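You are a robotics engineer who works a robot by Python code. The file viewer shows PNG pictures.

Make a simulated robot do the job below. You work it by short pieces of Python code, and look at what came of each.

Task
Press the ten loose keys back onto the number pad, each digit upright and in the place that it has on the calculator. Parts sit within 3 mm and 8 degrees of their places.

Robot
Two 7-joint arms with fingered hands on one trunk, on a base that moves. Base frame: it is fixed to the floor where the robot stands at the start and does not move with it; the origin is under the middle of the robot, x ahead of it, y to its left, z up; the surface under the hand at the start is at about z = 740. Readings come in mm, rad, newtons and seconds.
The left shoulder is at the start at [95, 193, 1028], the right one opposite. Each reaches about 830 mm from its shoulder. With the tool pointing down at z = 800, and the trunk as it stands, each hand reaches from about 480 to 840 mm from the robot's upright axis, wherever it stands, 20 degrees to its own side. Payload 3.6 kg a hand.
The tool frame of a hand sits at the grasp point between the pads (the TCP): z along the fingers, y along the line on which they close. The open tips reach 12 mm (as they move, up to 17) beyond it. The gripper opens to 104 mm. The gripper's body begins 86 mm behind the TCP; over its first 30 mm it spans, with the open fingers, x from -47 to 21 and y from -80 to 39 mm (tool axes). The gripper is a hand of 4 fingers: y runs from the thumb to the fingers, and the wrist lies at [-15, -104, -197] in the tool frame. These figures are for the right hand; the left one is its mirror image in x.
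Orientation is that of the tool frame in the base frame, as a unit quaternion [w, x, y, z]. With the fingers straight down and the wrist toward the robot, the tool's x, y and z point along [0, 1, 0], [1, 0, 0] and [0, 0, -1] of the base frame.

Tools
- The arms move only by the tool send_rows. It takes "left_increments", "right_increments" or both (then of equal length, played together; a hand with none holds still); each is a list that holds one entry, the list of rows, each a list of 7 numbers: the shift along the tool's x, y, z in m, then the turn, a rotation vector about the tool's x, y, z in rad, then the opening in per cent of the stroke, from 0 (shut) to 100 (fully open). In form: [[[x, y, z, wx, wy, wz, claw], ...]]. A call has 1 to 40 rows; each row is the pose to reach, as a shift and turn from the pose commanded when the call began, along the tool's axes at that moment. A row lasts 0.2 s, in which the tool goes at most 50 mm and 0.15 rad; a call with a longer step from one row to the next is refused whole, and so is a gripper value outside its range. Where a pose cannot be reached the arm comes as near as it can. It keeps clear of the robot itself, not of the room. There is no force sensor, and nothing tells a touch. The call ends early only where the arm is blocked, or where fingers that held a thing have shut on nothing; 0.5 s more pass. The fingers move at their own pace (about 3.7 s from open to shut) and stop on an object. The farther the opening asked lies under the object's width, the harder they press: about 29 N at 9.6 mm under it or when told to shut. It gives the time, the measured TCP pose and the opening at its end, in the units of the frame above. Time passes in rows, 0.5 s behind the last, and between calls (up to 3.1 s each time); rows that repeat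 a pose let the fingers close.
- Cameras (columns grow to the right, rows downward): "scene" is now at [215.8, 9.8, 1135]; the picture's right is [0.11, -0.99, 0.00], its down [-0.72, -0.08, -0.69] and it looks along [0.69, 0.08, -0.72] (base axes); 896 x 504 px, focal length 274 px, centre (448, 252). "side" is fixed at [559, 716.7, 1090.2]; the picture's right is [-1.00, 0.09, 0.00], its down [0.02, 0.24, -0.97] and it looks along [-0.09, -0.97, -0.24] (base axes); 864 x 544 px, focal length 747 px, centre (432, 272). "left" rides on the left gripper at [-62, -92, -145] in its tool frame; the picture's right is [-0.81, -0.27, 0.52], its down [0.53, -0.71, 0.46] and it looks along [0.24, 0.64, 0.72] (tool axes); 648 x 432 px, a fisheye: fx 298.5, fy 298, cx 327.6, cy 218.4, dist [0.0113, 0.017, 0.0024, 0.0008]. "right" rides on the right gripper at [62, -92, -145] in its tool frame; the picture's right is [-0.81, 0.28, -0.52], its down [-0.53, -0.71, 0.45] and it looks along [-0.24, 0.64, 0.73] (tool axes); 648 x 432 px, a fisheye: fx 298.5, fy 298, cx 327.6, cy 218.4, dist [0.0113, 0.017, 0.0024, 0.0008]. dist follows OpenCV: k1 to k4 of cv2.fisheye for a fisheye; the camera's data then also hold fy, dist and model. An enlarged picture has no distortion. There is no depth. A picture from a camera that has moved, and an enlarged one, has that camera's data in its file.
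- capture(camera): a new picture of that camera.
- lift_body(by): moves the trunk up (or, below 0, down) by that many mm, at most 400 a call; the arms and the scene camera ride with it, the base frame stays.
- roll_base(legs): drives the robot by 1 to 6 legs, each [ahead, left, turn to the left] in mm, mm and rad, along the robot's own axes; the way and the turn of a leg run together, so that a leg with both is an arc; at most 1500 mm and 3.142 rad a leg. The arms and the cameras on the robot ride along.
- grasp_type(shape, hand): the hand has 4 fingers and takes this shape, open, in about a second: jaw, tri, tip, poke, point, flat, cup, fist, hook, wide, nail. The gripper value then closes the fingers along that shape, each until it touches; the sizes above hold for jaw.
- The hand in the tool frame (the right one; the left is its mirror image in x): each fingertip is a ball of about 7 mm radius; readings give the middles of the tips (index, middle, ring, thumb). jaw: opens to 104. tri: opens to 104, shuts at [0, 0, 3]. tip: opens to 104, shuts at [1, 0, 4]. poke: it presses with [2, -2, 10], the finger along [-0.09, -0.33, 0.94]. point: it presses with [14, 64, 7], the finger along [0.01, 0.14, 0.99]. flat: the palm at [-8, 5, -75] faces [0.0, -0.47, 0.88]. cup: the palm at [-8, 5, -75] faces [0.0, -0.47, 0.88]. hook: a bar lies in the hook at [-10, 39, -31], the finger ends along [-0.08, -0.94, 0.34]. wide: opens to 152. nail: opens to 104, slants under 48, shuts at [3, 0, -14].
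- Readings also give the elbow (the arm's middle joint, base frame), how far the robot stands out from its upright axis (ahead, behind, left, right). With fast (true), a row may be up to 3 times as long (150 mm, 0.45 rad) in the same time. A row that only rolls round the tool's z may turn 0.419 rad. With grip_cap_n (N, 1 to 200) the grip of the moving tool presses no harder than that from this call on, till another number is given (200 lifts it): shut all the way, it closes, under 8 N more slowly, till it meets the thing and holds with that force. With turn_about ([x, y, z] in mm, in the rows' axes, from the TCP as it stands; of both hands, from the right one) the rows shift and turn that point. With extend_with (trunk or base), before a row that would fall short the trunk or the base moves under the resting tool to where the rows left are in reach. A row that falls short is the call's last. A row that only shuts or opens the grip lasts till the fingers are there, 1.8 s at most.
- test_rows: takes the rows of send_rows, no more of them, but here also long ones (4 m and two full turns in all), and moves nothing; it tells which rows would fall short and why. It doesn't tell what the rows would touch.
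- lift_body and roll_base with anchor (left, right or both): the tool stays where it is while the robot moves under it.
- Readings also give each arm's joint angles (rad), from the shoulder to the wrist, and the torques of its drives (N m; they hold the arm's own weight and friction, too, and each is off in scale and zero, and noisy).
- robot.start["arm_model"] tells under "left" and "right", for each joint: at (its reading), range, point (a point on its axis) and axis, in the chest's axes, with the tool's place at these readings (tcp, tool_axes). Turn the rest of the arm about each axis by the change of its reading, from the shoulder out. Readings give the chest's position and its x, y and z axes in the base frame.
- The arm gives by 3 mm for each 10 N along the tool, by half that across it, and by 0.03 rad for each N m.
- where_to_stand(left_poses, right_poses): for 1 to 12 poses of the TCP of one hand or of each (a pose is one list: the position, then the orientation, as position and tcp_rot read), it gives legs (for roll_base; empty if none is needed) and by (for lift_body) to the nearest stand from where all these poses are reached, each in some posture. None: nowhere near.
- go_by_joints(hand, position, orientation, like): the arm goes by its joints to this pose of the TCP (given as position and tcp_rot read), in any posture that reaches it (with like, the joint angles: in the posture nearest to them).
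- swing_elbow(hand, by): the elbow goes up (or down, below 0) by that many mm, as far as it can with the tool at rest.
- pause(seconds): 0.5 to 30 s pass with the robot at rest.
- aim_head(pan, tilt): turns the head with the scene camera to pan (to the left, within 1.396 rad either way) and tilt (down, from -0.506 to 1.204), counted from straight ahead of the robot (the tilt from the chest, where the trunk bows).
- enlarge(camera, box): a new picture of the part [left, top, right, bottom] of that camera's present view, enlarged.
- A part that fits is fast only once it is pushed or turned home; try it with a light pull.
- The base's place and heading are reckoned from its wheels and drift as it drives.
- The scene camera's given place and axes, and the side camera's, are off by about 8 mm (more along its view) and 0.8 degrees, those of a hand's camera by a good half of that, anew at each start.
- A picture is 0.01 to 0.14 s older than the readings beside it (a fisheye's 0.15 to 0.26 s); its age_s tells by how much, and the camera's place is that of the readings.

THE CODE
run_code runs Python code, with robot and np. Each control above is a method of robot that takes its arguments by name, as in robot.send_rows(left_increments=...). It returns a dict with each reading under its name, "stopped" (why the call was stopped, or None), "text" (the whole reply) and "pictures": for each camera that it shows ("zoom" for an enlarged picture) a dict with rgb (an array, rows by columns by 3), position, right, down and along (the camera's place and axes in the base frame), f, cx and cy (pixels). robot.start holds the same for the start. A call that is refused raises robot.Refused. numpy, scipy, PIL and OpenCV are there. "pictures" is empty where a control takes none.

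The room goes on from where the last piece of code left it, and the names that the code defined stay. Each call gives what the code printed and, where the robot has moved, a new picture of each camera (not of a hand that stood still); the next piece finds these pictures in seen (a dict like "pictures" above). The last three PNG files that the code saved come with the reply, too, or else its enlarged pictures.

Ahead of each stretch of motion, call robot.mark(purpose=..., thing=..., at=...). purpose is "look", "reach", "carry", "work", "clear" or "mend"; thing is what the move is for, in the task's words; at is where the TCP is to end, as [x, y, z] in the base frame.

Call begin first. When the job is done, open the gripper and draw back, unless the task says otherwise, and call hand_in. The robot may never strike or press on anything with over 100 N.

Request:
begin()

```text
The code runs in /workdir/runs/start0.
t: 0.0
left_position: [511.0, 253.1, 1015.0]
left_tcp_rot: [0.001, 0.707, 0.707, 0.0]
left_finger_gap: 103.7
left_shape: jaw
left_fingertips: [[-6.1, 57.5, 3.2], [11.2, 59.5, 4.1], [28.0, 59.7, 0.0], [-0.3, -59.3, 1.8]]
left_joint angles: [1.923, 0.883, -0.497, 2.014, 1.161, -2.011, 0.731]
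left_joint torques: [16.05, 2.47, 3.35, -0.28, -0.04, 0.66, 0.01]
left_elbow: [302.1, 423.7, 994.1]
right_position: [562.8, -227.6, 1071.2]
right_tcp_rot: [0.001, 0.708, 0.707, 0.0]
right_finger_gap: 104.0
right_shape: jaw
right_fingertips: [[7.3, 57.5, 3.1], [-11.4, 58.9, 4.1], [-27.8, 59.5, 0.6], [-0.7, -59.3, 2.1]]
right_joint angles: [2.269, 0.789, -0.817, 1.714, -1.946, 1.915, -2.436]
right_joint torques: [13.11, -1.46, 6.33, 0.11, -0.41, -0.71, 0.14]
right_elbow: [329.4, -396.4, 1062.6]
trunk travel left (down, up): [-255.0, 281.0]
robot x, y, heading: [-0.8, 3.5, 0.003]
stands out: [638.0, 291.0, 504.0, 478.0]
chest position: [78.6, -1.1, 1039.7]
chest axes: [[0.804, 0.0, -0.5947], [0.0, 1.0, 0.0], [0.5947, 0.0, 0.804]]
head pan, tilt: [0.112, 0.806]
at 0 s; pictures: scene, right, left, side
```

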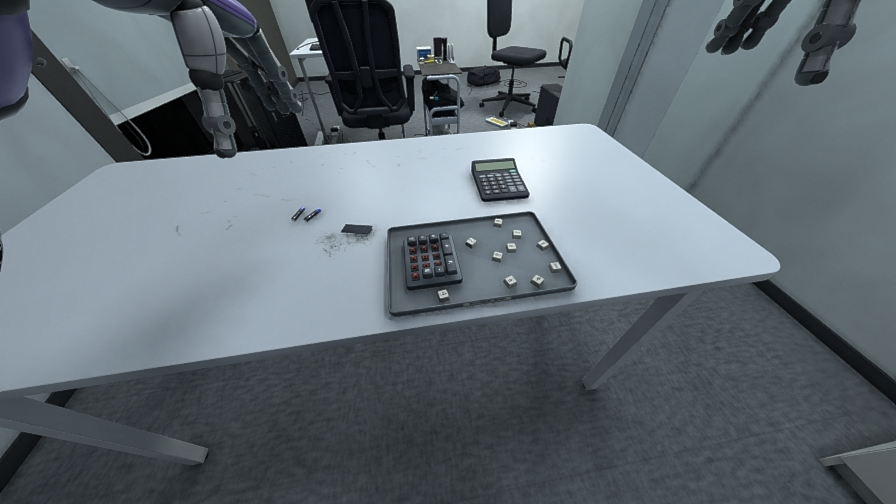

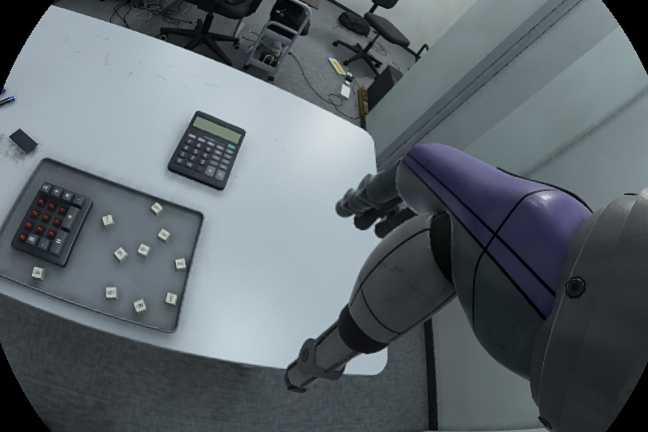

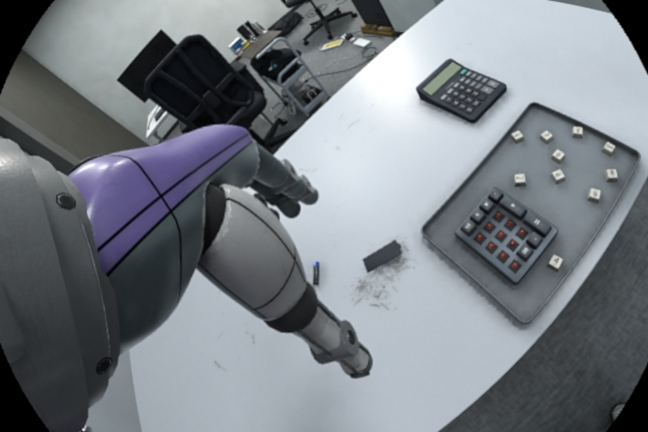

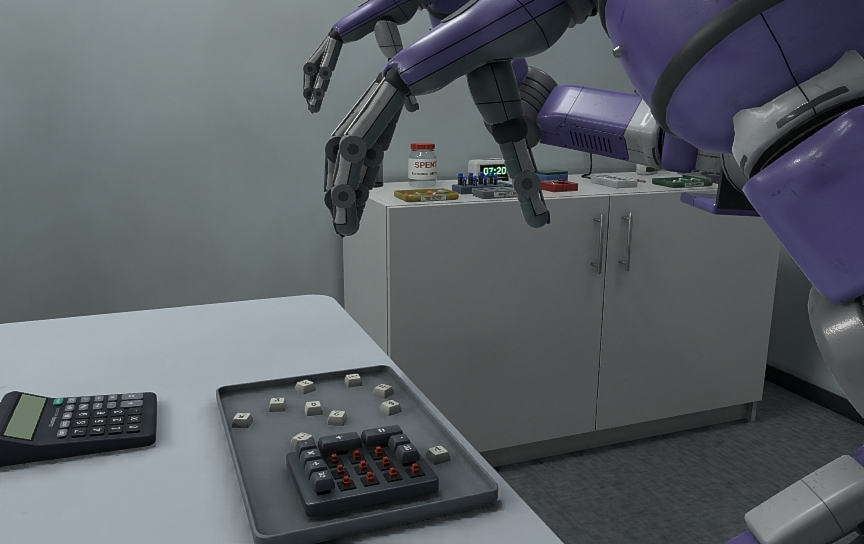

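```python
from PIL import Image
import json
print(robot.start.keys())
for k,v in robot.start['pictures'].items():
    print(k,{a:b for a,b in v.items() if a!='rgb'})
Z={}
def zoom(cam,box,name):
    r=robot.enlarge(camera=cam,box=box)
    p=r['pictures']['zoom']; Z[name]=p
    Image.fromarray(p['rgb']).save(name+'.png')
    print(name,p['rgb'].shape,{a:b for a,b in p.items() if a!='rgb'})
    return p
zoom('scene',[390,220,490,310],'s_pad')
zoom('scene',[460,205,580,300],'s_keys')
zoom('scene',[460,150,540,210],'s_calc')
print(robot.start['arm_model'])
```

```text
dict_keys(['stopped', 'text', 't', 'left_position', 'left_tcp_rot', 'left_finger_gap', 'left_shape', 'left_fingertips', 'left_joint angles', 'left_joint torques', 'left_elbow', 'right_position', 'right_tcp_rot', 'right_finger_gap', 'right_shape', 'right_fingertips', 'right_joint angles', 'right_joint torques', 'right_elbow', 'trunk travel left (down, up)', 'robot x, y, heading', 'stands out', 'chest position', 'chest axes', 'head pan, tilt', 'pictures', 'arm_model'])
scene {'position': array([ 215.8,    9.8, 1135. ]), 'right': array([ 0.1118, -0.9937,  0.    ]), 'down': array([-0.7171, -0.0807, -0.6923]), 'along': array([ 0.6879,  0.0774, -0.7216]), 'f': 273.7, 'cx': 448.0, 'cy': 252.0, 'age_s': 0.037}
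right {'position': array([ 469.1, -163.7, 1216. ]), 'right': array([ 0.2745, -0.8102,  0.5178]), 'down': array([-0.7124, -0.5331, -0.4565]), 'along': array([ 0.6459, -0.2435, -0.7235]), 'f': 298.5, 'cx': 327.6, 'cy': 218.4, 'fy': 298.0, 'dist': array([0.0113, 0.017 , 0.0024, 0.0008]), 'model': 'fisheye', 'age_s': 0.161}
left {'position': array([ 420.1,  189.9, 1161. ]), 'right': array([-0.2752, -0.8105, -0.5171]), 'down': array([-0.7134,  0.5327, -0.4552]), 'along': array([ 0.6445,  0.2435, -0.7248]), 'f': 298.5, 'cx': 327.6, 'cy': 218.4, 'fy': 298.0, 'dist': array([0.0113, 0.017 , 0.0024, 0.0008]), 'model': 'fisheye', 'age_s': 0.219}
side {'position': array([ 559. ,  716.7, 1090.2]), 'right': array([-0.9958,  0.0916,  0.    ]), 'down': array([ 0.022 ,  0.2395, -0.9707]), 'along': array([-0.089 , -0.9666, -0.2405]), 'f': 747.3, 'cx': 432.0, 'cy': 272.0, 'age_s': 0.096}
s_pad (504, 896, 3) {'position': array([ 215.8,    9.8, 1135. ]), 'right': array([ 0.1118, -0.9937,  0.    ]), 'down': array([-0.7171, -0.0807, -0.6923]), 'along': array([ 0.6879,  0.0774, -0.7216]), 'f': 1532.5, 'cx': 492.8, 'cy': 179.2, 'age_s': 0.037}
s_keys (504, 896, 3) {'position': array([ 215.8,    9.8, 1135. ]), 'right': array([ 0.1118, -0.9937,  0.    ]), 'down': array([-0.7171, -0.0807, -0.6923]), 'along': array([ 0.6879,  0.0774, -0.7216]), 'f': 1451.8, 'cx': 66.0, 'cy': 249.3, 'age_s': 0.037}
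s_calc (504, 896, 3) {'position': array([ 215.8,    9.8, 1135. ]), 'right': array([ 0.1118, -0.9937,  0.    ]), 'down': array([-0.7171, -0.0807, -0.6923]), 'along': array([ 0.6879,  0.0774, -0.7216]), 'f': 2298.8, 'cx': 11.2, 'cy': 856.8, 'age_s': 0.037}
{'left': {'at': [1.92265, 0.88401, -0.49672, 2.01341, 1.16012, -2.0101, 0.73094], 'range': [[-1.15192, 2.96706], [-0.40143, 2.56563], [-2.56563, 2.56563], [0.03491, 2.51327], [-2.86234, 2.86234], [-2.00713, 2.00713], [-3.00197, 3.00197]], 'point': [[20.0, 124.6, 0.0], [20.0, 192.6, 0.0], [75.7, 265.0, 20.4], [207.0, 425.1, 95.9], [203.3, 386.0, 184.3], [160.9, 267.7, 334.5], [213.7, 267.7, 318.8]], 'axis': [[0.0, -1.0, 0.0], [-0.3446, 0.0, 0.9388], [-0.5952, -0.7733, -0.2185], [0.8024, -0.5574, -0.213], [0.2161, 0.6042, -0.767], [-0.1897, -0.7446, -0.64], [-0.9587, -0.0001, 0.2843]], 'slides': [False, False, False, False, False, False, False], 'tcp': [362.2, 252.7, 238.0], 'tool_axes': [[-0.0001, 1.0, -0.0001], [0.804, 0.0002, 0.5946], [0.5946, 0.0, -0.804]]}, 'right': {'at': [2.26893, 0.78854, -0.81734, 1.71356, -1.94622, 1.91445, -2.43735], 'range': [[-1.15192, 2.96706], [-0.40143, 2.56563], [-2.56563, 2.56563], [0.03491, 2.51327], [-2.86234, 2.86234], [-2.00713, 2.00713], [-3.00197, 3.00197]], 'point': [[20.0, -124.6, 0.0], [20.0, -192.6, 0.0], [70.5, -259.0, 42.4], [187.2, -398.9, 166.3], [191.6, -361.1, 255.2], [168.1, -241.7, 408.6], [220.9, -241.7, 393.0]], 'axis': [[0.0, -1.0, 0.0], [0.6427, 0.0, -0.7661], [0.54, -0.7093, 0.453], [-0.8405, -0.4822, 0.2468], [-0.1198, 0.6098, 0.7835], [-0.1834, 0.762, -0.6211], [0.959, -0.0001, -0.2833]], 'slides': [False, False, False, False, False, False, False], 'tcp': [369.5, -226.7, 312.3], 'tool_axes': [[0.0001, 1.0, -0.0002], [0.8034, 0.0001, 0.5954], [0.5954, -0.0002, -0.8034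]]}}
at 0 s; pictures: s_pad.png, s_keys.png, s_calc.png
```

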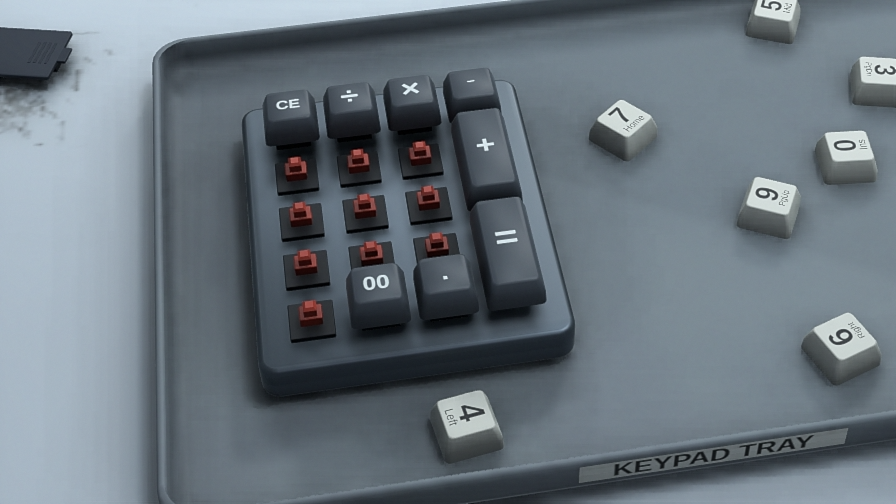

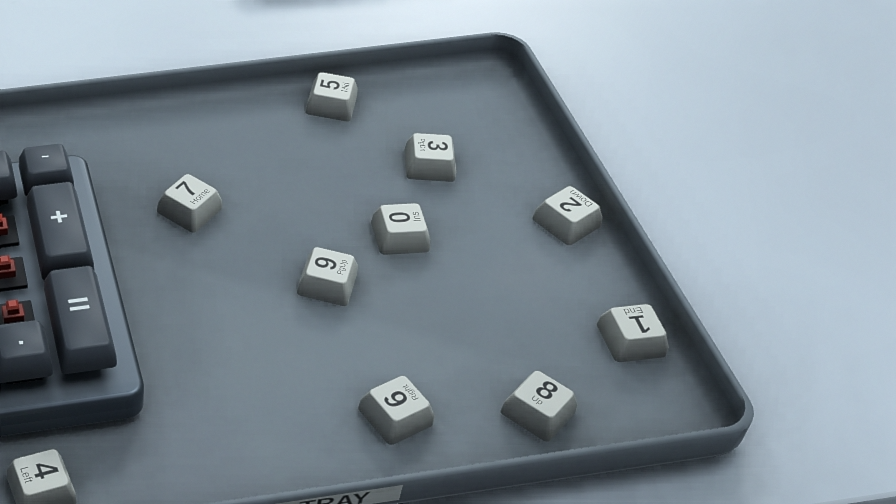

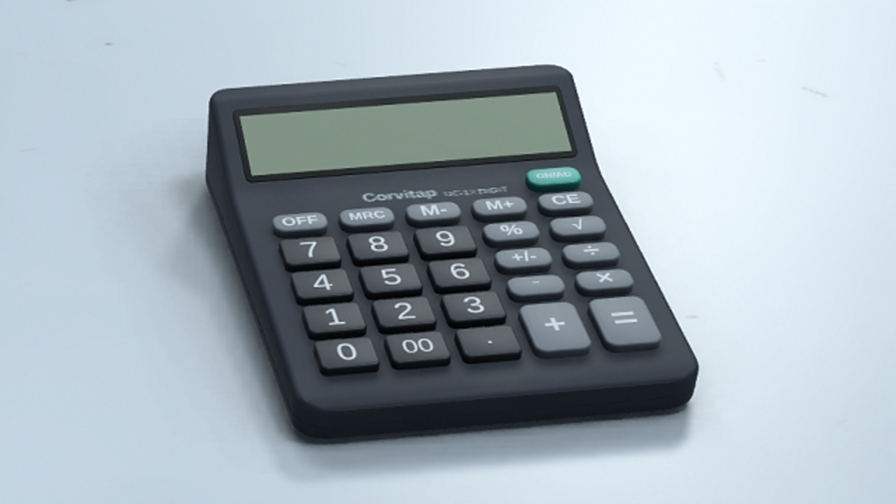

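```python
zoom('side',[280,410,460,525],'d_pad')
zoom('side',[225,360,410,450],'d_keys')
zoom('left',[450,180,580,290],'l_pad')
```

```text
d_pad (544, 864, 3) {'position': array([ 559. ,  716.7, 1090.2]), 'right': array([-0.9958,  0.0916,  0.    ]), 'down': array([ 0.022 ,  0.2395, -0.9707]), 'along': array([-0.089 , -0.9666, -0.2405]), 'f': 3535.1, 'cx': 725.3, 'cy': -652.8, 'age_s': 0.096}
d_keys (544, 864, 3) {'position': array([ 559. ,  716.7, 1090.2]), 'right': array([-0.9958,  0.0916,  0.    ]), 'down': array([ 0.022 ,  0.2395, -0.9707]), 'along': array([-0.089 , -0.9666, -0.2405]), 'f': 3490.2, 'cx': 966.7, 'cy': -349.1, 'age_s': 0.096}
l_pad (648, 648, 3) {'position': array([ 420.1,  189.9, 1161. ]), 'right': array([-0.2752, -0.8105, -0.5171]), 'down': array([-0.7134,  0.5327, -0.4552]), 'along': array([ 0.6445,  0.2435, -0.7248]), 'f': 940.0, 'cx': -407.9, 'cy': 253.1, 'age_s': 0.219}
at 0 s; pictures: d_pad.png, d_keys.png, l_pad.png
```

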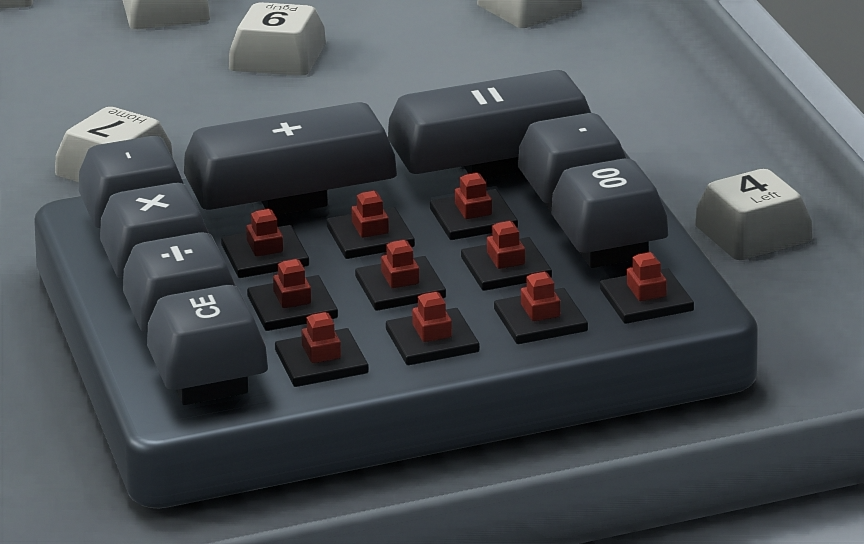

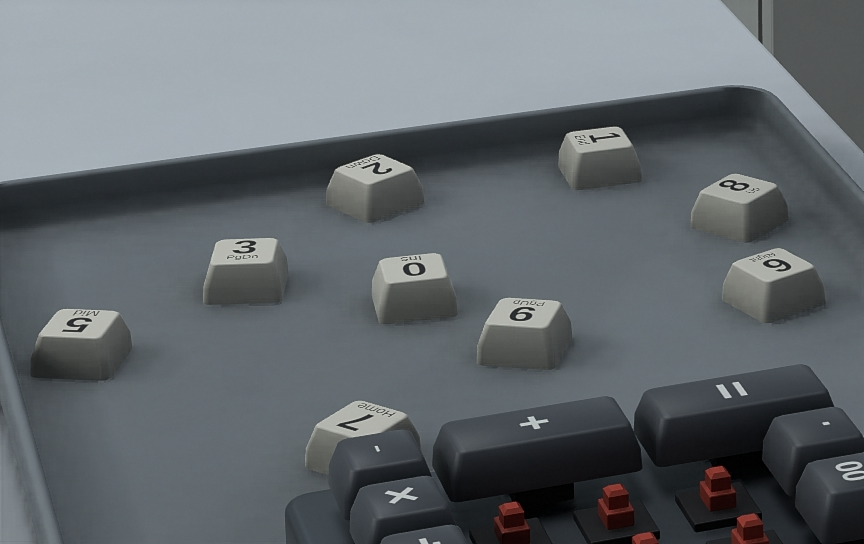

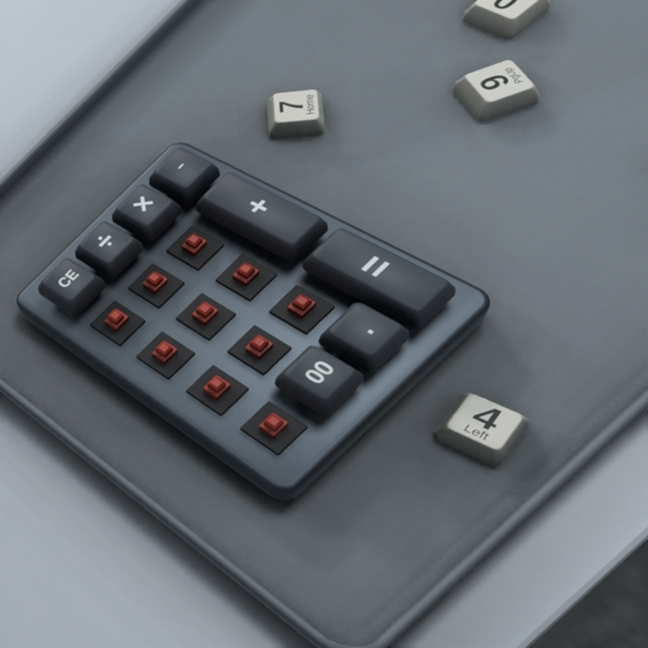

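```python
zoom('right',[90,195,200,320],'r_keys')
zoom('right',[5,175,110,290],'r_pad')
zoom('left',[500,115,630,210],'l_keys')
```

```text
r_keys (648, 648, 3) {'position': array([ 469.1, -163.7, 1216. ]), 'right': array([ 0.2745, -0.8102,  0.5178]), 'down': array([-0.7124, -0.5331, -0.4565]), 'along': array([ 0.6459, -0.2435, -0.7235]), 'f': 1094.6, 'cx': 1146.2, 'cy': 132.3, 'age_s': 0.161}
r_pad (648, 648, 3) {'position': array([ 469.1, -163.7, 1216. ]), 'right': array([ 0.2745, -0.8102,  0.5178]), 'down': array([-0.7124, -0.5331, -0.4565]), 'along': array([ 0.6459, -0.2435, -0.7235]), 'f': 734.0, 'cx': 1293.5, 'cy': 265.7, 'age_s': 0.161}
l_keys (648, 648, 3) {'position': array([ 420.1,  189.9, 1161. ]), 'right': array([-0.2752, -0.8105, -0.5171]), 'down': array([-0.7134,  0.5327, -0.4552]), 'along': array([ 0.6445,  0.2435, -0.7248]), 'f': 687.4, 'cx': -445.2, 'cy': 522.0, 'age_s': 0.219}
at 0 s; pictures: r_keys.png, r_pad.png, l_keys.png
```

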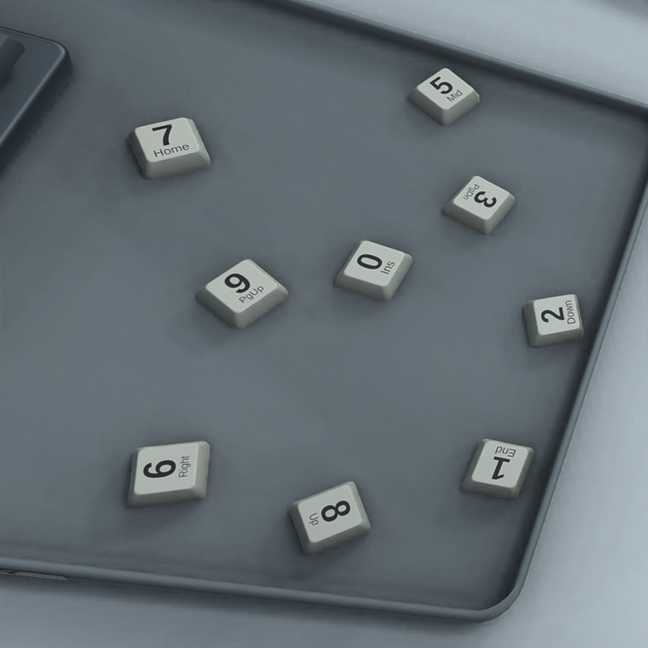

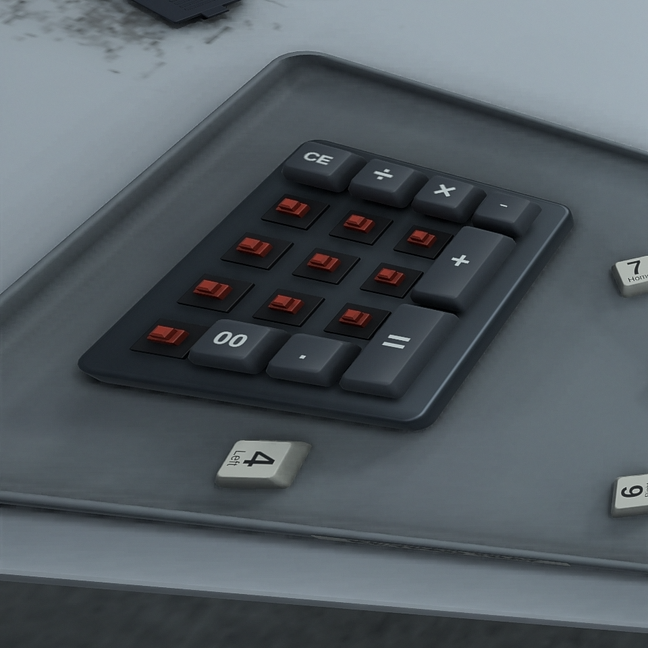

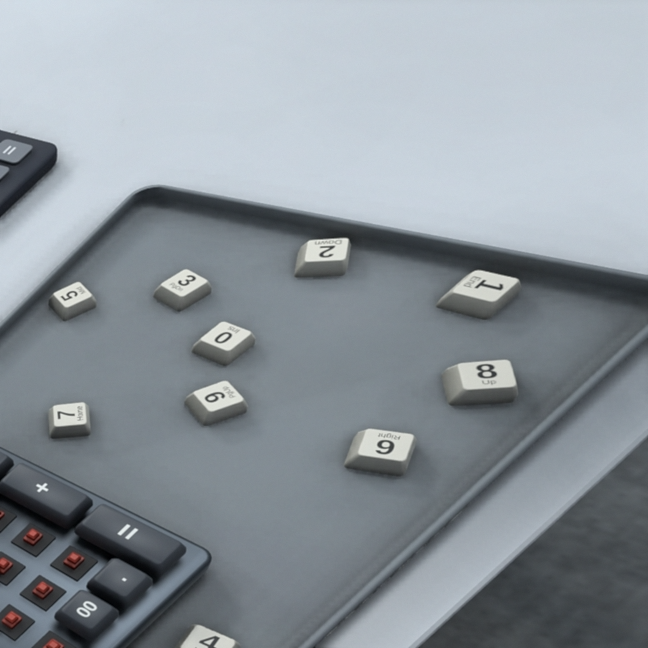

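```python
import cv2
from scipy.spatial.transform import Rotation as Rot
from scipy.optimize import least_squares
np.set_printoptions(precision=2,suppress=True,linewidth=160)
def camR(p):
    R=np.array([p['right'],p['down'],p['along']]).T
    U,_,Vt=np.linalg.svd(R); return U@Vt
def proj(p,X,c=None):
    R=camR(p); t=np.array(p['position'],float)
    if c is not None:
        t=t+R@c[:3]; R=R@Rot.from_rotvec(c[3:6]).as_matrix()
    Y=(np.asarray(X,float)-t)@R
    if p.get('model')=='fisheye':
        r=np.hypot(Y[...,0],Y[...,1]); th=np.arctan2(r,Y[...,2]); k=p['dist']
        td=th*(1+k[0]*th**2+k[1]*th**4+k[2]*th**6+k[3]*th**8)
        return np.stack([p['cx']+p['f']*td*Y[...,0]/r,p['cy']+p['fy']*td*Y[...,1]/r],-1)
    return np.stack([p['cx']+p['f']*Y[...,0]/Y[...,2],p['cy']+p['f']*Y[...,1]/Y[...,2]],-1)
def ray(p,uv,c=None):
    R=camR(p); t=np.array(p['position'],float)
    if c is not None:
        t=t+R@c[:3]; R=R@Rot.from_rotvec(c[3:6]).as_matrix()
    d=R@np.array([(uv[0]-p['cx'])/p['f'],(uv[1]-p['cy'])/p['f'],1]); return t,d/np.linalg.norm(d)
def tri(rs):
    A=np.zeros((3,3));b=np.zeros(3)
    for t,d in rs:
        M=np.eye(3)-np.outer(d,d);A+=M;b+=M@t
    X=np.linalg.solve(A,b)
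    return X,[np.linalg.norm(np.cross(X-t,d)) for t,d in rs]
def onz(p,uv,z,c=None):
    t,d=ray(p,uv,c); return t+d*(z-t[2])/d[2]
obs={
'S7':{'s_pad':(296,160),'d_pad':(320,316),'l_pad':(114,317),'r_pad':(287,205)},
'S8':{'s_pad':(358,153),'d_pad':(291,262),'l_pad':(154,279),'r_pad':(355,221)},
'S9':{'s_pad':(420,146),'d_pad':(263,212),'l_pad':(193,241),'r_pad':(418,236)},
'S4':{'s_pad':(301,206),'d_pad':(431,295),'l_pad':(163,350),'r_pad':(247,244)},
'S5':{'s_pad':(364,198),'d_pad':(399,243),'l_pad':(204,310),'r_pad':(318,260)},
'S6':{'s_pad':(429,190),'d_pad':(369,193),'l_pad':(245,271),'r_pad':(385,274)},
'S1':{'s_pad':(305,254),'d_pad':(540,275),'l_pad':(215,385),'r_pad':(205,287)},
'S2':{'s_pad':(371,245),'d_pad':(505,224),'l_pad':(258,344),'r_pad':(279,302)},
'S3':{'s_pad':(437,237),'d_pad':(472,175),'l_pad':(300,303),'r_pad':(349,316)},
'S0':{'s_pad':(311,304),'d_pad':(646,256),'l_pad':(272,423),'r_pad':(159,333)},
'K4':{'s_pad':(466,412),'d_pad':(757,187),'l_pad':(484,423),'r_pad':(253,459)},
'K7':{'s_keys':(190,191),'d_keys':(362,418),'l_keys':(69,414),'r_keys':(166,140)},
'K5':{'s_keys':(333,85),'d_keys':(80,321),'l_keys':(72,294),'r_keys':(444,89)},
'K3':{'s_keys':(432,146),'d_keys':(244,250),'l_keys':(184,282),'r_keys':(479,197)},
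'K0':{'s_keys':(402,217),'d_keys':(413,266),'l_keys':(226,335),'r_keys':(373,263)},
'K9':{'s_keys':(328,263),'d_keys':(524,311),'l_keys':(218,395),'r_keys':(240,286)},
'K2':{'s_keys':(571,202),'d_keys':(374,167),'l_keys':(326,250),'r_keys':(556,315)},
'K1':{'s_keys':(636,321),'d_keys':(599,138),'l_keys':(486,285),'r_keys':(500,463)},
'K8':{'s_keys':(543,393),'d_keys':(740,187),'l_keys':(486,374),'r_keys':(330,512)},
'K6':{'s_keys':(398,397),'d_keys':(774,263),'l_keys':(385,444),'r_keys':(168,468)},
}
P0={}
for k,o in obs.items():
    X,e=tri([ray(Z[n],uv) for n,uv in o.items()]); P0[k]=X
    print(k,X,np.array(e))
```

```text
S7 [579.71 125.13 762.88] [8.57 1.33 8.81 7.57]
S8 [585.59 104.43 762.97] [8.64 1.38 8.77 7.45]
S9 [591.52  83.97 763.01] [9.   1.44 8.86 7.62]
S4 [559.16 119.16 762.63] [8.66 1.12 8.51 7.67]
S5 [565.09  98.61 762.74] [8.56 1.27 8.75 7.59]
S6 [571.03  77.97 762.93] [9.02 1.38 8.59 7.69]
S1 [538.7  113.27 762.31] [8.36 0.95 8.53 7.47]
S2 [544.62  92.69 762.53] [8.43 1.17 8.57 7.6 ]
S3 [550.55  72.16 762.69] [8.87 1.17 8.74 7.71]
S0 [518.31 107.24 762.04] [8.19 1.   8.38 7.57]
K4 [492.4   54.97 748.69] [8.48 1.54 8.4  7.63]
K7 [626.58  15.54 750.47] [9.91 2.46 9.61 8.13]
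K5 [694.64 -38.61 751.67] [10.84  3.03  9.85  8.37]
K3 [661.64 -76.82 751.3 ] [11.1   3.1   9.72  8.78]
K0 [620.65 -64.07 750.84] [10.44  2.86  9.59  8.46]
K9 [593.64 -36.77 750.5 ] [9.77 2.81 9.53 8.22]
K2 [ 634.59 -126.96  750.98] [11.08  3.09  9.47  8.51]
K1 [ 577.63 -142.88  750.23] [11.03  2.92  9.35  8.71]
K8 [ 542.01 -107.52  749.63] [10.62  2.77  9.43  8.53]
K6 [535.16 -60.01 749.28] [9.69 2.42 9.25 7.98]
at 0 s; pictures: none, as the robot has not moved
```

```python
names=list(obs)
cams=['s','d','l','r']
def res(x):
    C={c:x[6*i:6*i+6] for i,c in enumerate(cams)}
    P=x[24:].reshape(-1,3); r=[]
    for k,X in zip(names,P):
        for n,uv in obs[k].items():
            r+=list((proj(Z[n],X,C[n[0]])-uv)/1.5)
    for c in cams:
        s=1 if c in 'sd' else 0.55
        r+=list(C[c][:3]/(s*np.array([5,5,8])))+list(C[c][3:]/(s*np.radians(0.5)))
    return np.array(r)
x0=np.r_[np.zeros(24),np.array([P0[k] for k in names]).ravel()]
so=least_squares(res,x0,x_scale='jac')
x=so.x
C={c:x[6*i:6*i+6] for i,c in enumerate(cams)}
for c in cams: print(c,C[c][:3],np.degrees(C[c][3:]))
P1=dict(zip(names,x[24:].reshape(-1,3)))
cov=np.linalg.inv(so.jac.T@so.jac); sd=np.sqrt(np.diag(cov))
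for i,k in enumerate(names): print(k,P1[k],sd[24+3*i:27+3*i])
print(np.sqrt(np.mean(so.fun[:-24]**2))*1.5, so.fun[-24:])
print(np.linalg.norm(P1['S7']-P1['S0'])/3,np.linalg.norm(P1['S7']-P1['S9'])/2)
zoom('side',[280,20,440,130],'d_rh')
zoom('side',[310,130,570,250],'d_lh')
zoom('right',[270,160,430,410],'r_hand')
```

```text
s [-3.14 -7.04  9.29] [ 0.39 -0.7   0.01]
d [ 3.17 -1.1   0.88] [ 0.27 -0.4   0.06]
l [1.81 3.88 0.65] [-0.21  0.13  0.14]
r [ 2.94 -1.28  0.7 ] [-0.1   0.31  0.31]
S7 [580.52 127.23 767.77] [2.73 2.28 4.02]
S8 [586.41 106.72 767.86] [2.76 2.24 4.04]
S9 [592.37  86.48 767.9 ] [2.79 2.22 4.06]
S4 [560.18 121.34 767.74] [2.66 2.25 4.02]
S5 [566.12 101.03 767.81] [2.68 2.22 4.03]
S6 [572.04  80.58 767.97] [2.71 2.2  4.05]
S1 [539.9  115.53 767.65] [2.6  2.24 4.01]
S2 [545.84  95.23 767.79] [2.62 2.2  4.03]
S3 [551.78  74.94 767.99] [2.64 2.18 4.05]
S0 [519.7  109.66 767.53] [2.54 2.22 4.01]
K4 [494.11  58.02 754.44] [2.52 2.18 4.14]
K7 [627.29  18.8  755.09] [2.99 2.24 4.25]
K5 [695.18 -35.05 755.88] [3.38 2.37 4.39]
K3 [662.46 -72.73 755.73] [3.23 2.44 4.42]
K0 [621.61 -59.94 755.56] [3.01 2.37 4.36]
K9 [594.67 -32.81 755.32] [2.87 2.28 4.3 ]
K2 [ 635.62 -122.18  755.83] [3.14 2.61 4.5 ]
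K1 [ 579.08 -137.68  755.49] [2.9  2.64 4.5 ]
K8 [ 543.66 -102.54  755.05] [2.74 2.46 4.4 ]
K6 [536.74 -55.62 754.74] [2.68 2.31 4.31]
0.47987948671098357 [-0.63 -1.41  1.16  0.78 -1.4   0.02  0.63 -0.22  0.11  0.54 -0.8   0.11  0.66  1.41  0.15 -0.76  0.48  0.53  1.07 -0.47  0.16 -0.37  1.12  1.12]
21.100319400033957 21.218339458566778
d_rh (544, 864, 3) {'position': array([ 559. ,  716.7, 1090.2]), 'right': array([-1.  ,  0.09,  0.  ]), 'down': array([ 0.02,  0.24, -0.97]), 'along': array([-0.09, -0.97, -0.24]), 'f': 3695.8, 'cx': 788.1, 'cy': 1246.3, 'age_s': 0.096}
d_lh (544, 864, 3) {'position': array([ 559. ,  716.7, 1090.2]), 'right': array([-1.  ,  0.09,  0.  ]), 'down': array([ 0.02,  0.24, -0.97]), 'along': array([-0.09, -0.97, -0.24]), 'f': 2483.4, 'cx': 405.4, 'cy': 544.5, 'age_s': 0.096}
r_hand (648, 648, 3) {'position': array([ 469.1, -163.7, 1216. ]), 'right': array([ 0.27, -0.81,  0.52]), 'down': array([-0.71, -0.53, -0.46]), 'along': array([ 0.65, -0.24, -0.72]), 'f': 660.2, 'cx': 261.7, 'cy': 136.1, 'age_s': 0.161}
at 0 s; pictures: d_rh.png, d_lh.png, r_hand.png
```

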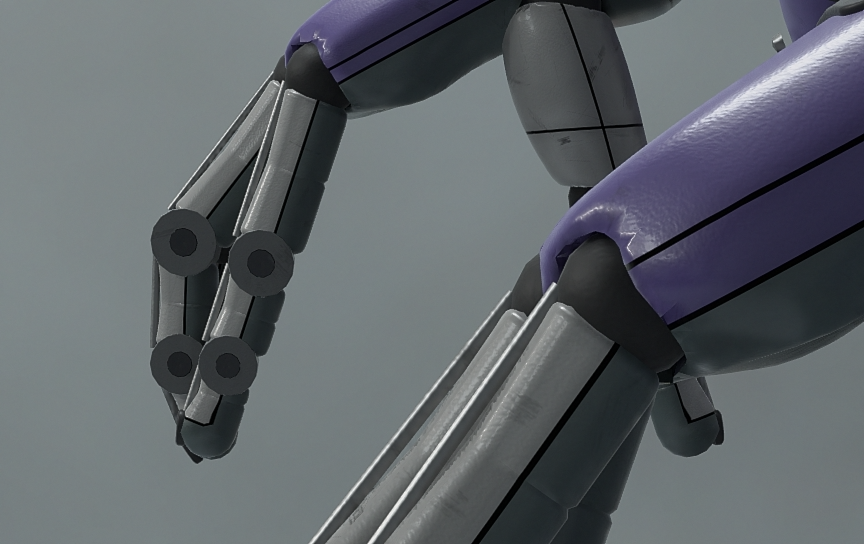

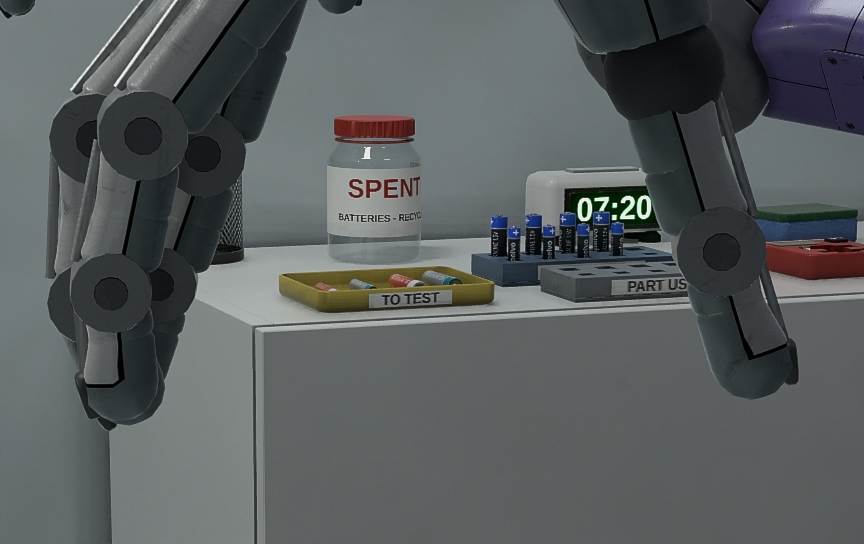

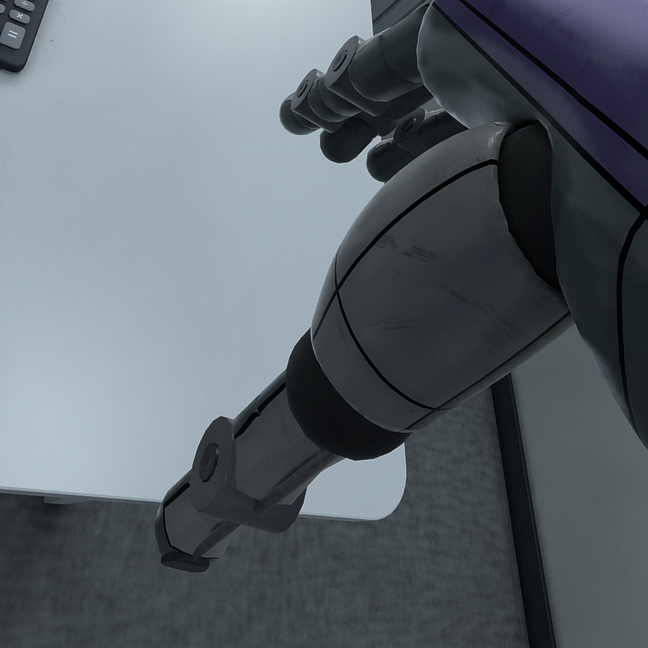

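```python
START=robot.start['pictures']
CN={'s':'scene','d':'side','l':'left','r':'right'}
def zoom_at(c,X,half_mm,base=None,corr=None):
    p=base if base is not None else START[CN[c]]
    cc=C[c] if corr is None else corr
    R=camR(p)
    X=np.asarray(X,float)
    d=X-p['position']; d/=np.linalg.norm(d)
    a=np.cross(R[:,1],d); a/=np.linalg.norm(a); b=np.cross(d,a)
    uv=proj(p,np.array([X+half_mm*s for s in (a,-a,b,-b)]),cc)
    H,W=p['rgb'].shape[:2]
    box=[max(0,int(np.floor(uv[:,0].min()))),max(0,int(np.floor(uv[:,1].min()))),min(W,int(np.ceil(uv[:,0].max()))),min(H,int(np.ceil(uv[:,1].max())))]
    return robot.enlarge(camera=CN[c],box=box)['pictures']['zoom']
def rect(p,cc,X,half=16,s=10,yaw=0):
    n=int(2*half*s); g=(np.arange(n)+0.5)/s-half
    U,V=np.meshgrid(g,g)
    up=np.array([np.cos(yaw),np.sin(yaw),0]); rt=np.array([np.sin(yaw),-np.cos(yaw),0])
    W=np.asarray(X)+U[...,None]*rt-V[...,None]*up
    uv=proj(p,W,cc).astype(np.float32)
    return cv2.remap(p['rgb'],uv[...,0],uv[...,1],cv2.INTER_CUBIC)
KZ={}
for k in range(10):
    for c in 'sdlr':
        KZ[k,c]=zoom_at(c,P1['K%d'%k]-[0,0,4],24)
rows=[np.hstack([rect(KZ[k,c],C[c],P1['K%d'%k],half=12,s=7) for k in range(10)]) for c in 'sdlr']
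Image.fromarray(np.vstack(rows)).save('rect.png')
Image.fromarray(KZ[3,'d']['rgb']).save('k3d.png')
Image.fromarray(KZ[3,'r']['rgb']).save('k3r.png')
print({a:b for a,b in KZ[3,'d'].items() if a!='rgb'})
```

```text
{'position': array([ 559. ,  716.7, 1090.2]), 'right': array([-1.  ,  0.09,  0.  ]), 'down': array([ 0.02,  0.24, -0.97]), 'along': array([-0.09, -0.97, -0.24]), 'f': 9034.2, 'cx': 2299.7, 'cy': -1317.7, 'age_s': 0.096}
at 0 s; pictures: rect.png, k3d.png, k3r.png
```

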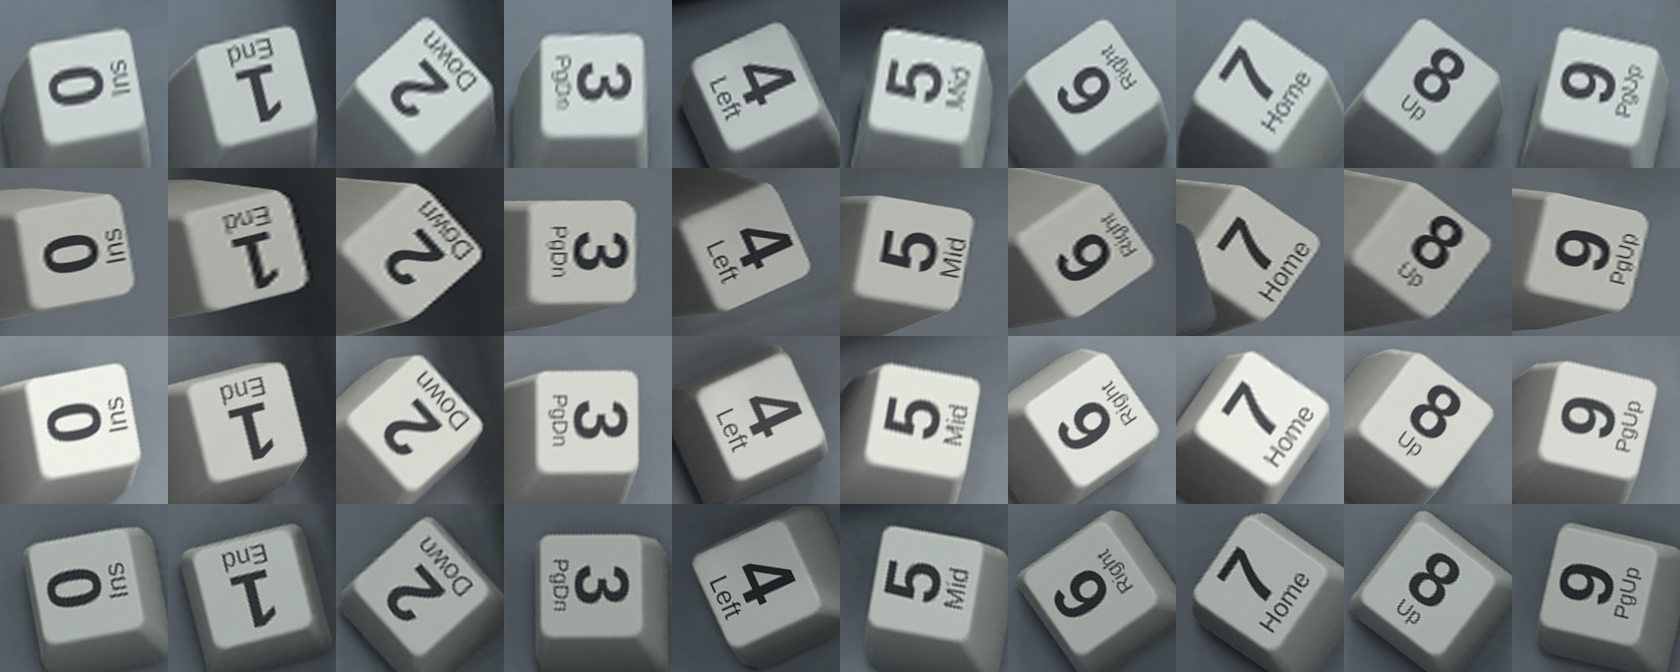

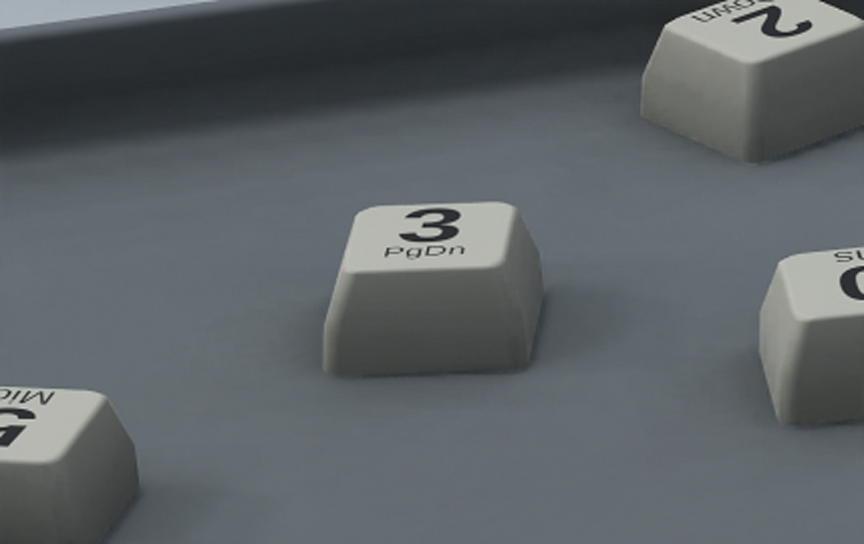

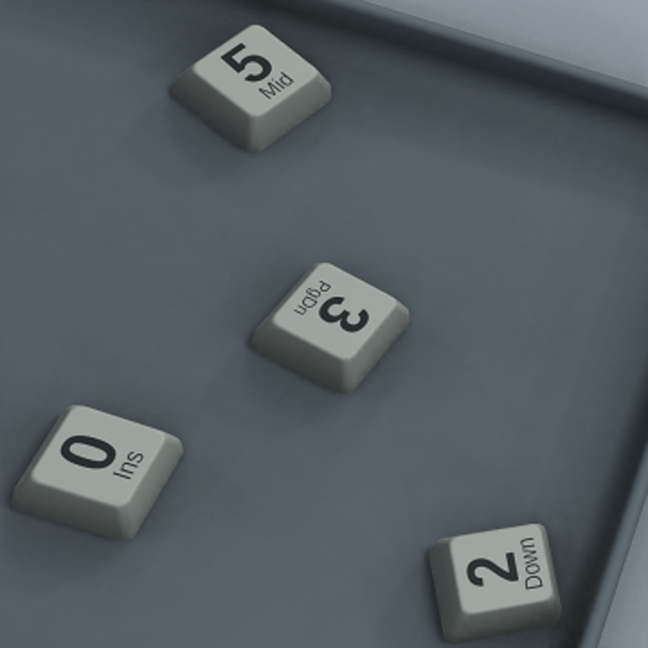

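```python
from scipy import ndimage as ndi
yaw0={0:98,1:192,2:132,3:-90,4:-66,5:82,6:126,7:54,8:-37,9:80}
def gray(rgb): return rgb.astype(np.float32).mean(2)
def axes(yaw):
    return np.array([np.cos(yaw),np.sin(yaw),0]),np.array([np.sin(yaw),-np.cos(yaw),0])
def fit_top(p,cc,X,yaw,w=7.3):
    X=np.array(X,float)
    for it in range(4):
        s=20;half=10
        im=ndi.gaussian_filter(gray(rect(p,cc,X,half,s,yaw)),1.5)
        g=(np.arange(im.shape[0])+0.5)/s-half
        out=[]
        for q in range(4):
            a=np.rot90(im,q)  # q=0 right edge,1 bottom,2 left,3 top
            d=-np.gradient(a,axis=1)
            cols=np.where((g>w-1.0)&(g<w+1.0))[0]; rws=np.where(abs(g)<4.8)[0]
            dd=np.clip(d[np.ix_(rws,cols)],0,None)**3
            e=(dd*g[cols]).sum(1)/dd.sum(1)
            out.append(np.polyfit(g[rws],e,1))
        out=np.array(out)
        up,rt=axes(yaw)
        X=X+rt*(out[0,1]-out[2,1])/2+up*(out[3,1]-out[1,1])/2
        yaw+=np.mean(out[:,0])
    return X,yaw,(out[0,1]+out[2,1],out[1,1]+out[3,1])
FT={}
for k in range(10):
    for c in 'sdlr':
        X,y,w=fit_top(KZ[k,c],C[c],P1['K%d'%k],np.radians(yaw0[k])); FT[k,c]=(X,y)
        print(k,c,X,round(np.degrees(y),2),np.array(w))
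TPL={k:gray(rect(KZ[k,'r'],C['r'],FT[k,'r'][0],8,12,FT[k,'r'][1])) for k in range(10)}
Image.fromarray(np.vstack([np.hstack([rect(KZ[k,c],C[c],FT[k,c][0],8,10,FT[k,c][1]) for k in range(10)]) for c in 'rl'])).save('tpl.png')
Sc=(P1['S4']+P1['S2'])/2
PZ={c:zoom_at(c,Sc,50) for c in 'sdlr'}
Image.fromarray(zoom_at('d',(P1['S0']+P1['S2'])/2,22)['rgb']).save('a.png')
Image.fromarray(zoom_at('d',P1['S7']+[10,3,0],22)['rgb']).save('b.png')
```

```text
0 s [621.19 -60.39 755.56] 100.57 [14.56 14.67]
0 d [621.79 -58.64 755.56] 101.77 [14.72 15.06]
0 l [621.44 -59.82 755.56] 100.45 [14.59 14.54]
0 r [621.84 -60.23 755.56] 100.32 [14.65 14.59]
1 s [ 578.76 -138.37  755.49] 194.44 [14.72 14.57]
1 d [ 579.39 -136.88  755.49] 195.02 [15.3  14.74]
1 l [ 579.01 -136.98  755.49] 193.79 [14.53 15.07]
1 r [ 579.13 -137.74  755.49] 194.19 [14.54 14.94]
2 s [ 635.33 -122.72  755.83] 132.42 [14.57 14.64]
2 d [ 635.71 -120.99  755.83] 131.53 [14.83 15.01]
2 l [ 635.13 -121.52  755.83] 131.63 [14.58 14.52]
2 r [ 635.71 -122.47  755.83] 131.75 [14.59 14.8 ]
3 s [662.17 -73.4  755.73] -89.2 [14.54 14.71]
3 d [662.48 -71.89 755.73] -89.73 [14.62 15.14]
3 l [662.18 -72.61 755.73] -89.61 [14.58 14.57]
3 r [662.75 -73.19 755.73] -89.65 [14.65 14.54]
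4 s [493.78  57.87 754.44] -65.42 [14.52 14.94]
4 d [494.79  59.47 754.44] -65.68 [14.43 14.8 ]
4 l [494.56  57.3  754.44] -65.43 [14.39 14.57]
4 r [494.72  57.87 754.44] -65.49 [14.49 14.61]
5 s [694.86 -35.31 755.88] 79.89 [14.53 14.53]
5 d [695.01 -33.58 755.88] 79.9 [14.6  15.02]
5 l [695.   -34.85 755.88] 79.93 [14.56 14.6 ]
5 r [695.79 -35.3  755.88] 79.83 [14.64 14.61]
6 s [536.35 -55.75 754.74] 124.96 [14.58 14.68]
6 d [536.92 -54.68 754.74] 124.53 [14.74 14.93]
6 l [536.67 -55.61 754.74] 124.85 [14.48 14.55]
6 r [536.85 -55.39 754.74] 124.78 [14.88 14.53]
7 s [627.05  18.72 755.09] 55.5 [14.58 14.52]
7 d [627.19  19.94 755.09] 55.24 [14.48 14.69]
7 l [627.48  18.52 755.09] 55.36 [14.55 14.47]
7 r [627.89  18.75 755.09] 55.33 [14.56 14.62]
8 s [ 543.33 -102.97  755.05] -37.48 [14.67 14.65]
8 d [ 543.83 -101.69  755.05] -37.68 [15.01 14.71]
8 l [ 543.5  -102.31  755.05] -37.35 [14.58 14.56]
8 r [ 543.68 -102.41  755.05] -37.43 [14.92 14.56]
9 s [594.16 -33.27 755.32] 77.14 [14.58 14.54]
9 d [594.64 -31.58 755.32] 76.78 [14.61 15.02]
9 l [594.59 -33.06 755.32] 77.04 [14.58 14.6 ]
9 r [595.21 -33.29 755.32] 77.03 [15.23 14.6 ]
at 0 s; pictures: tpl.png, a.png, b.png
```

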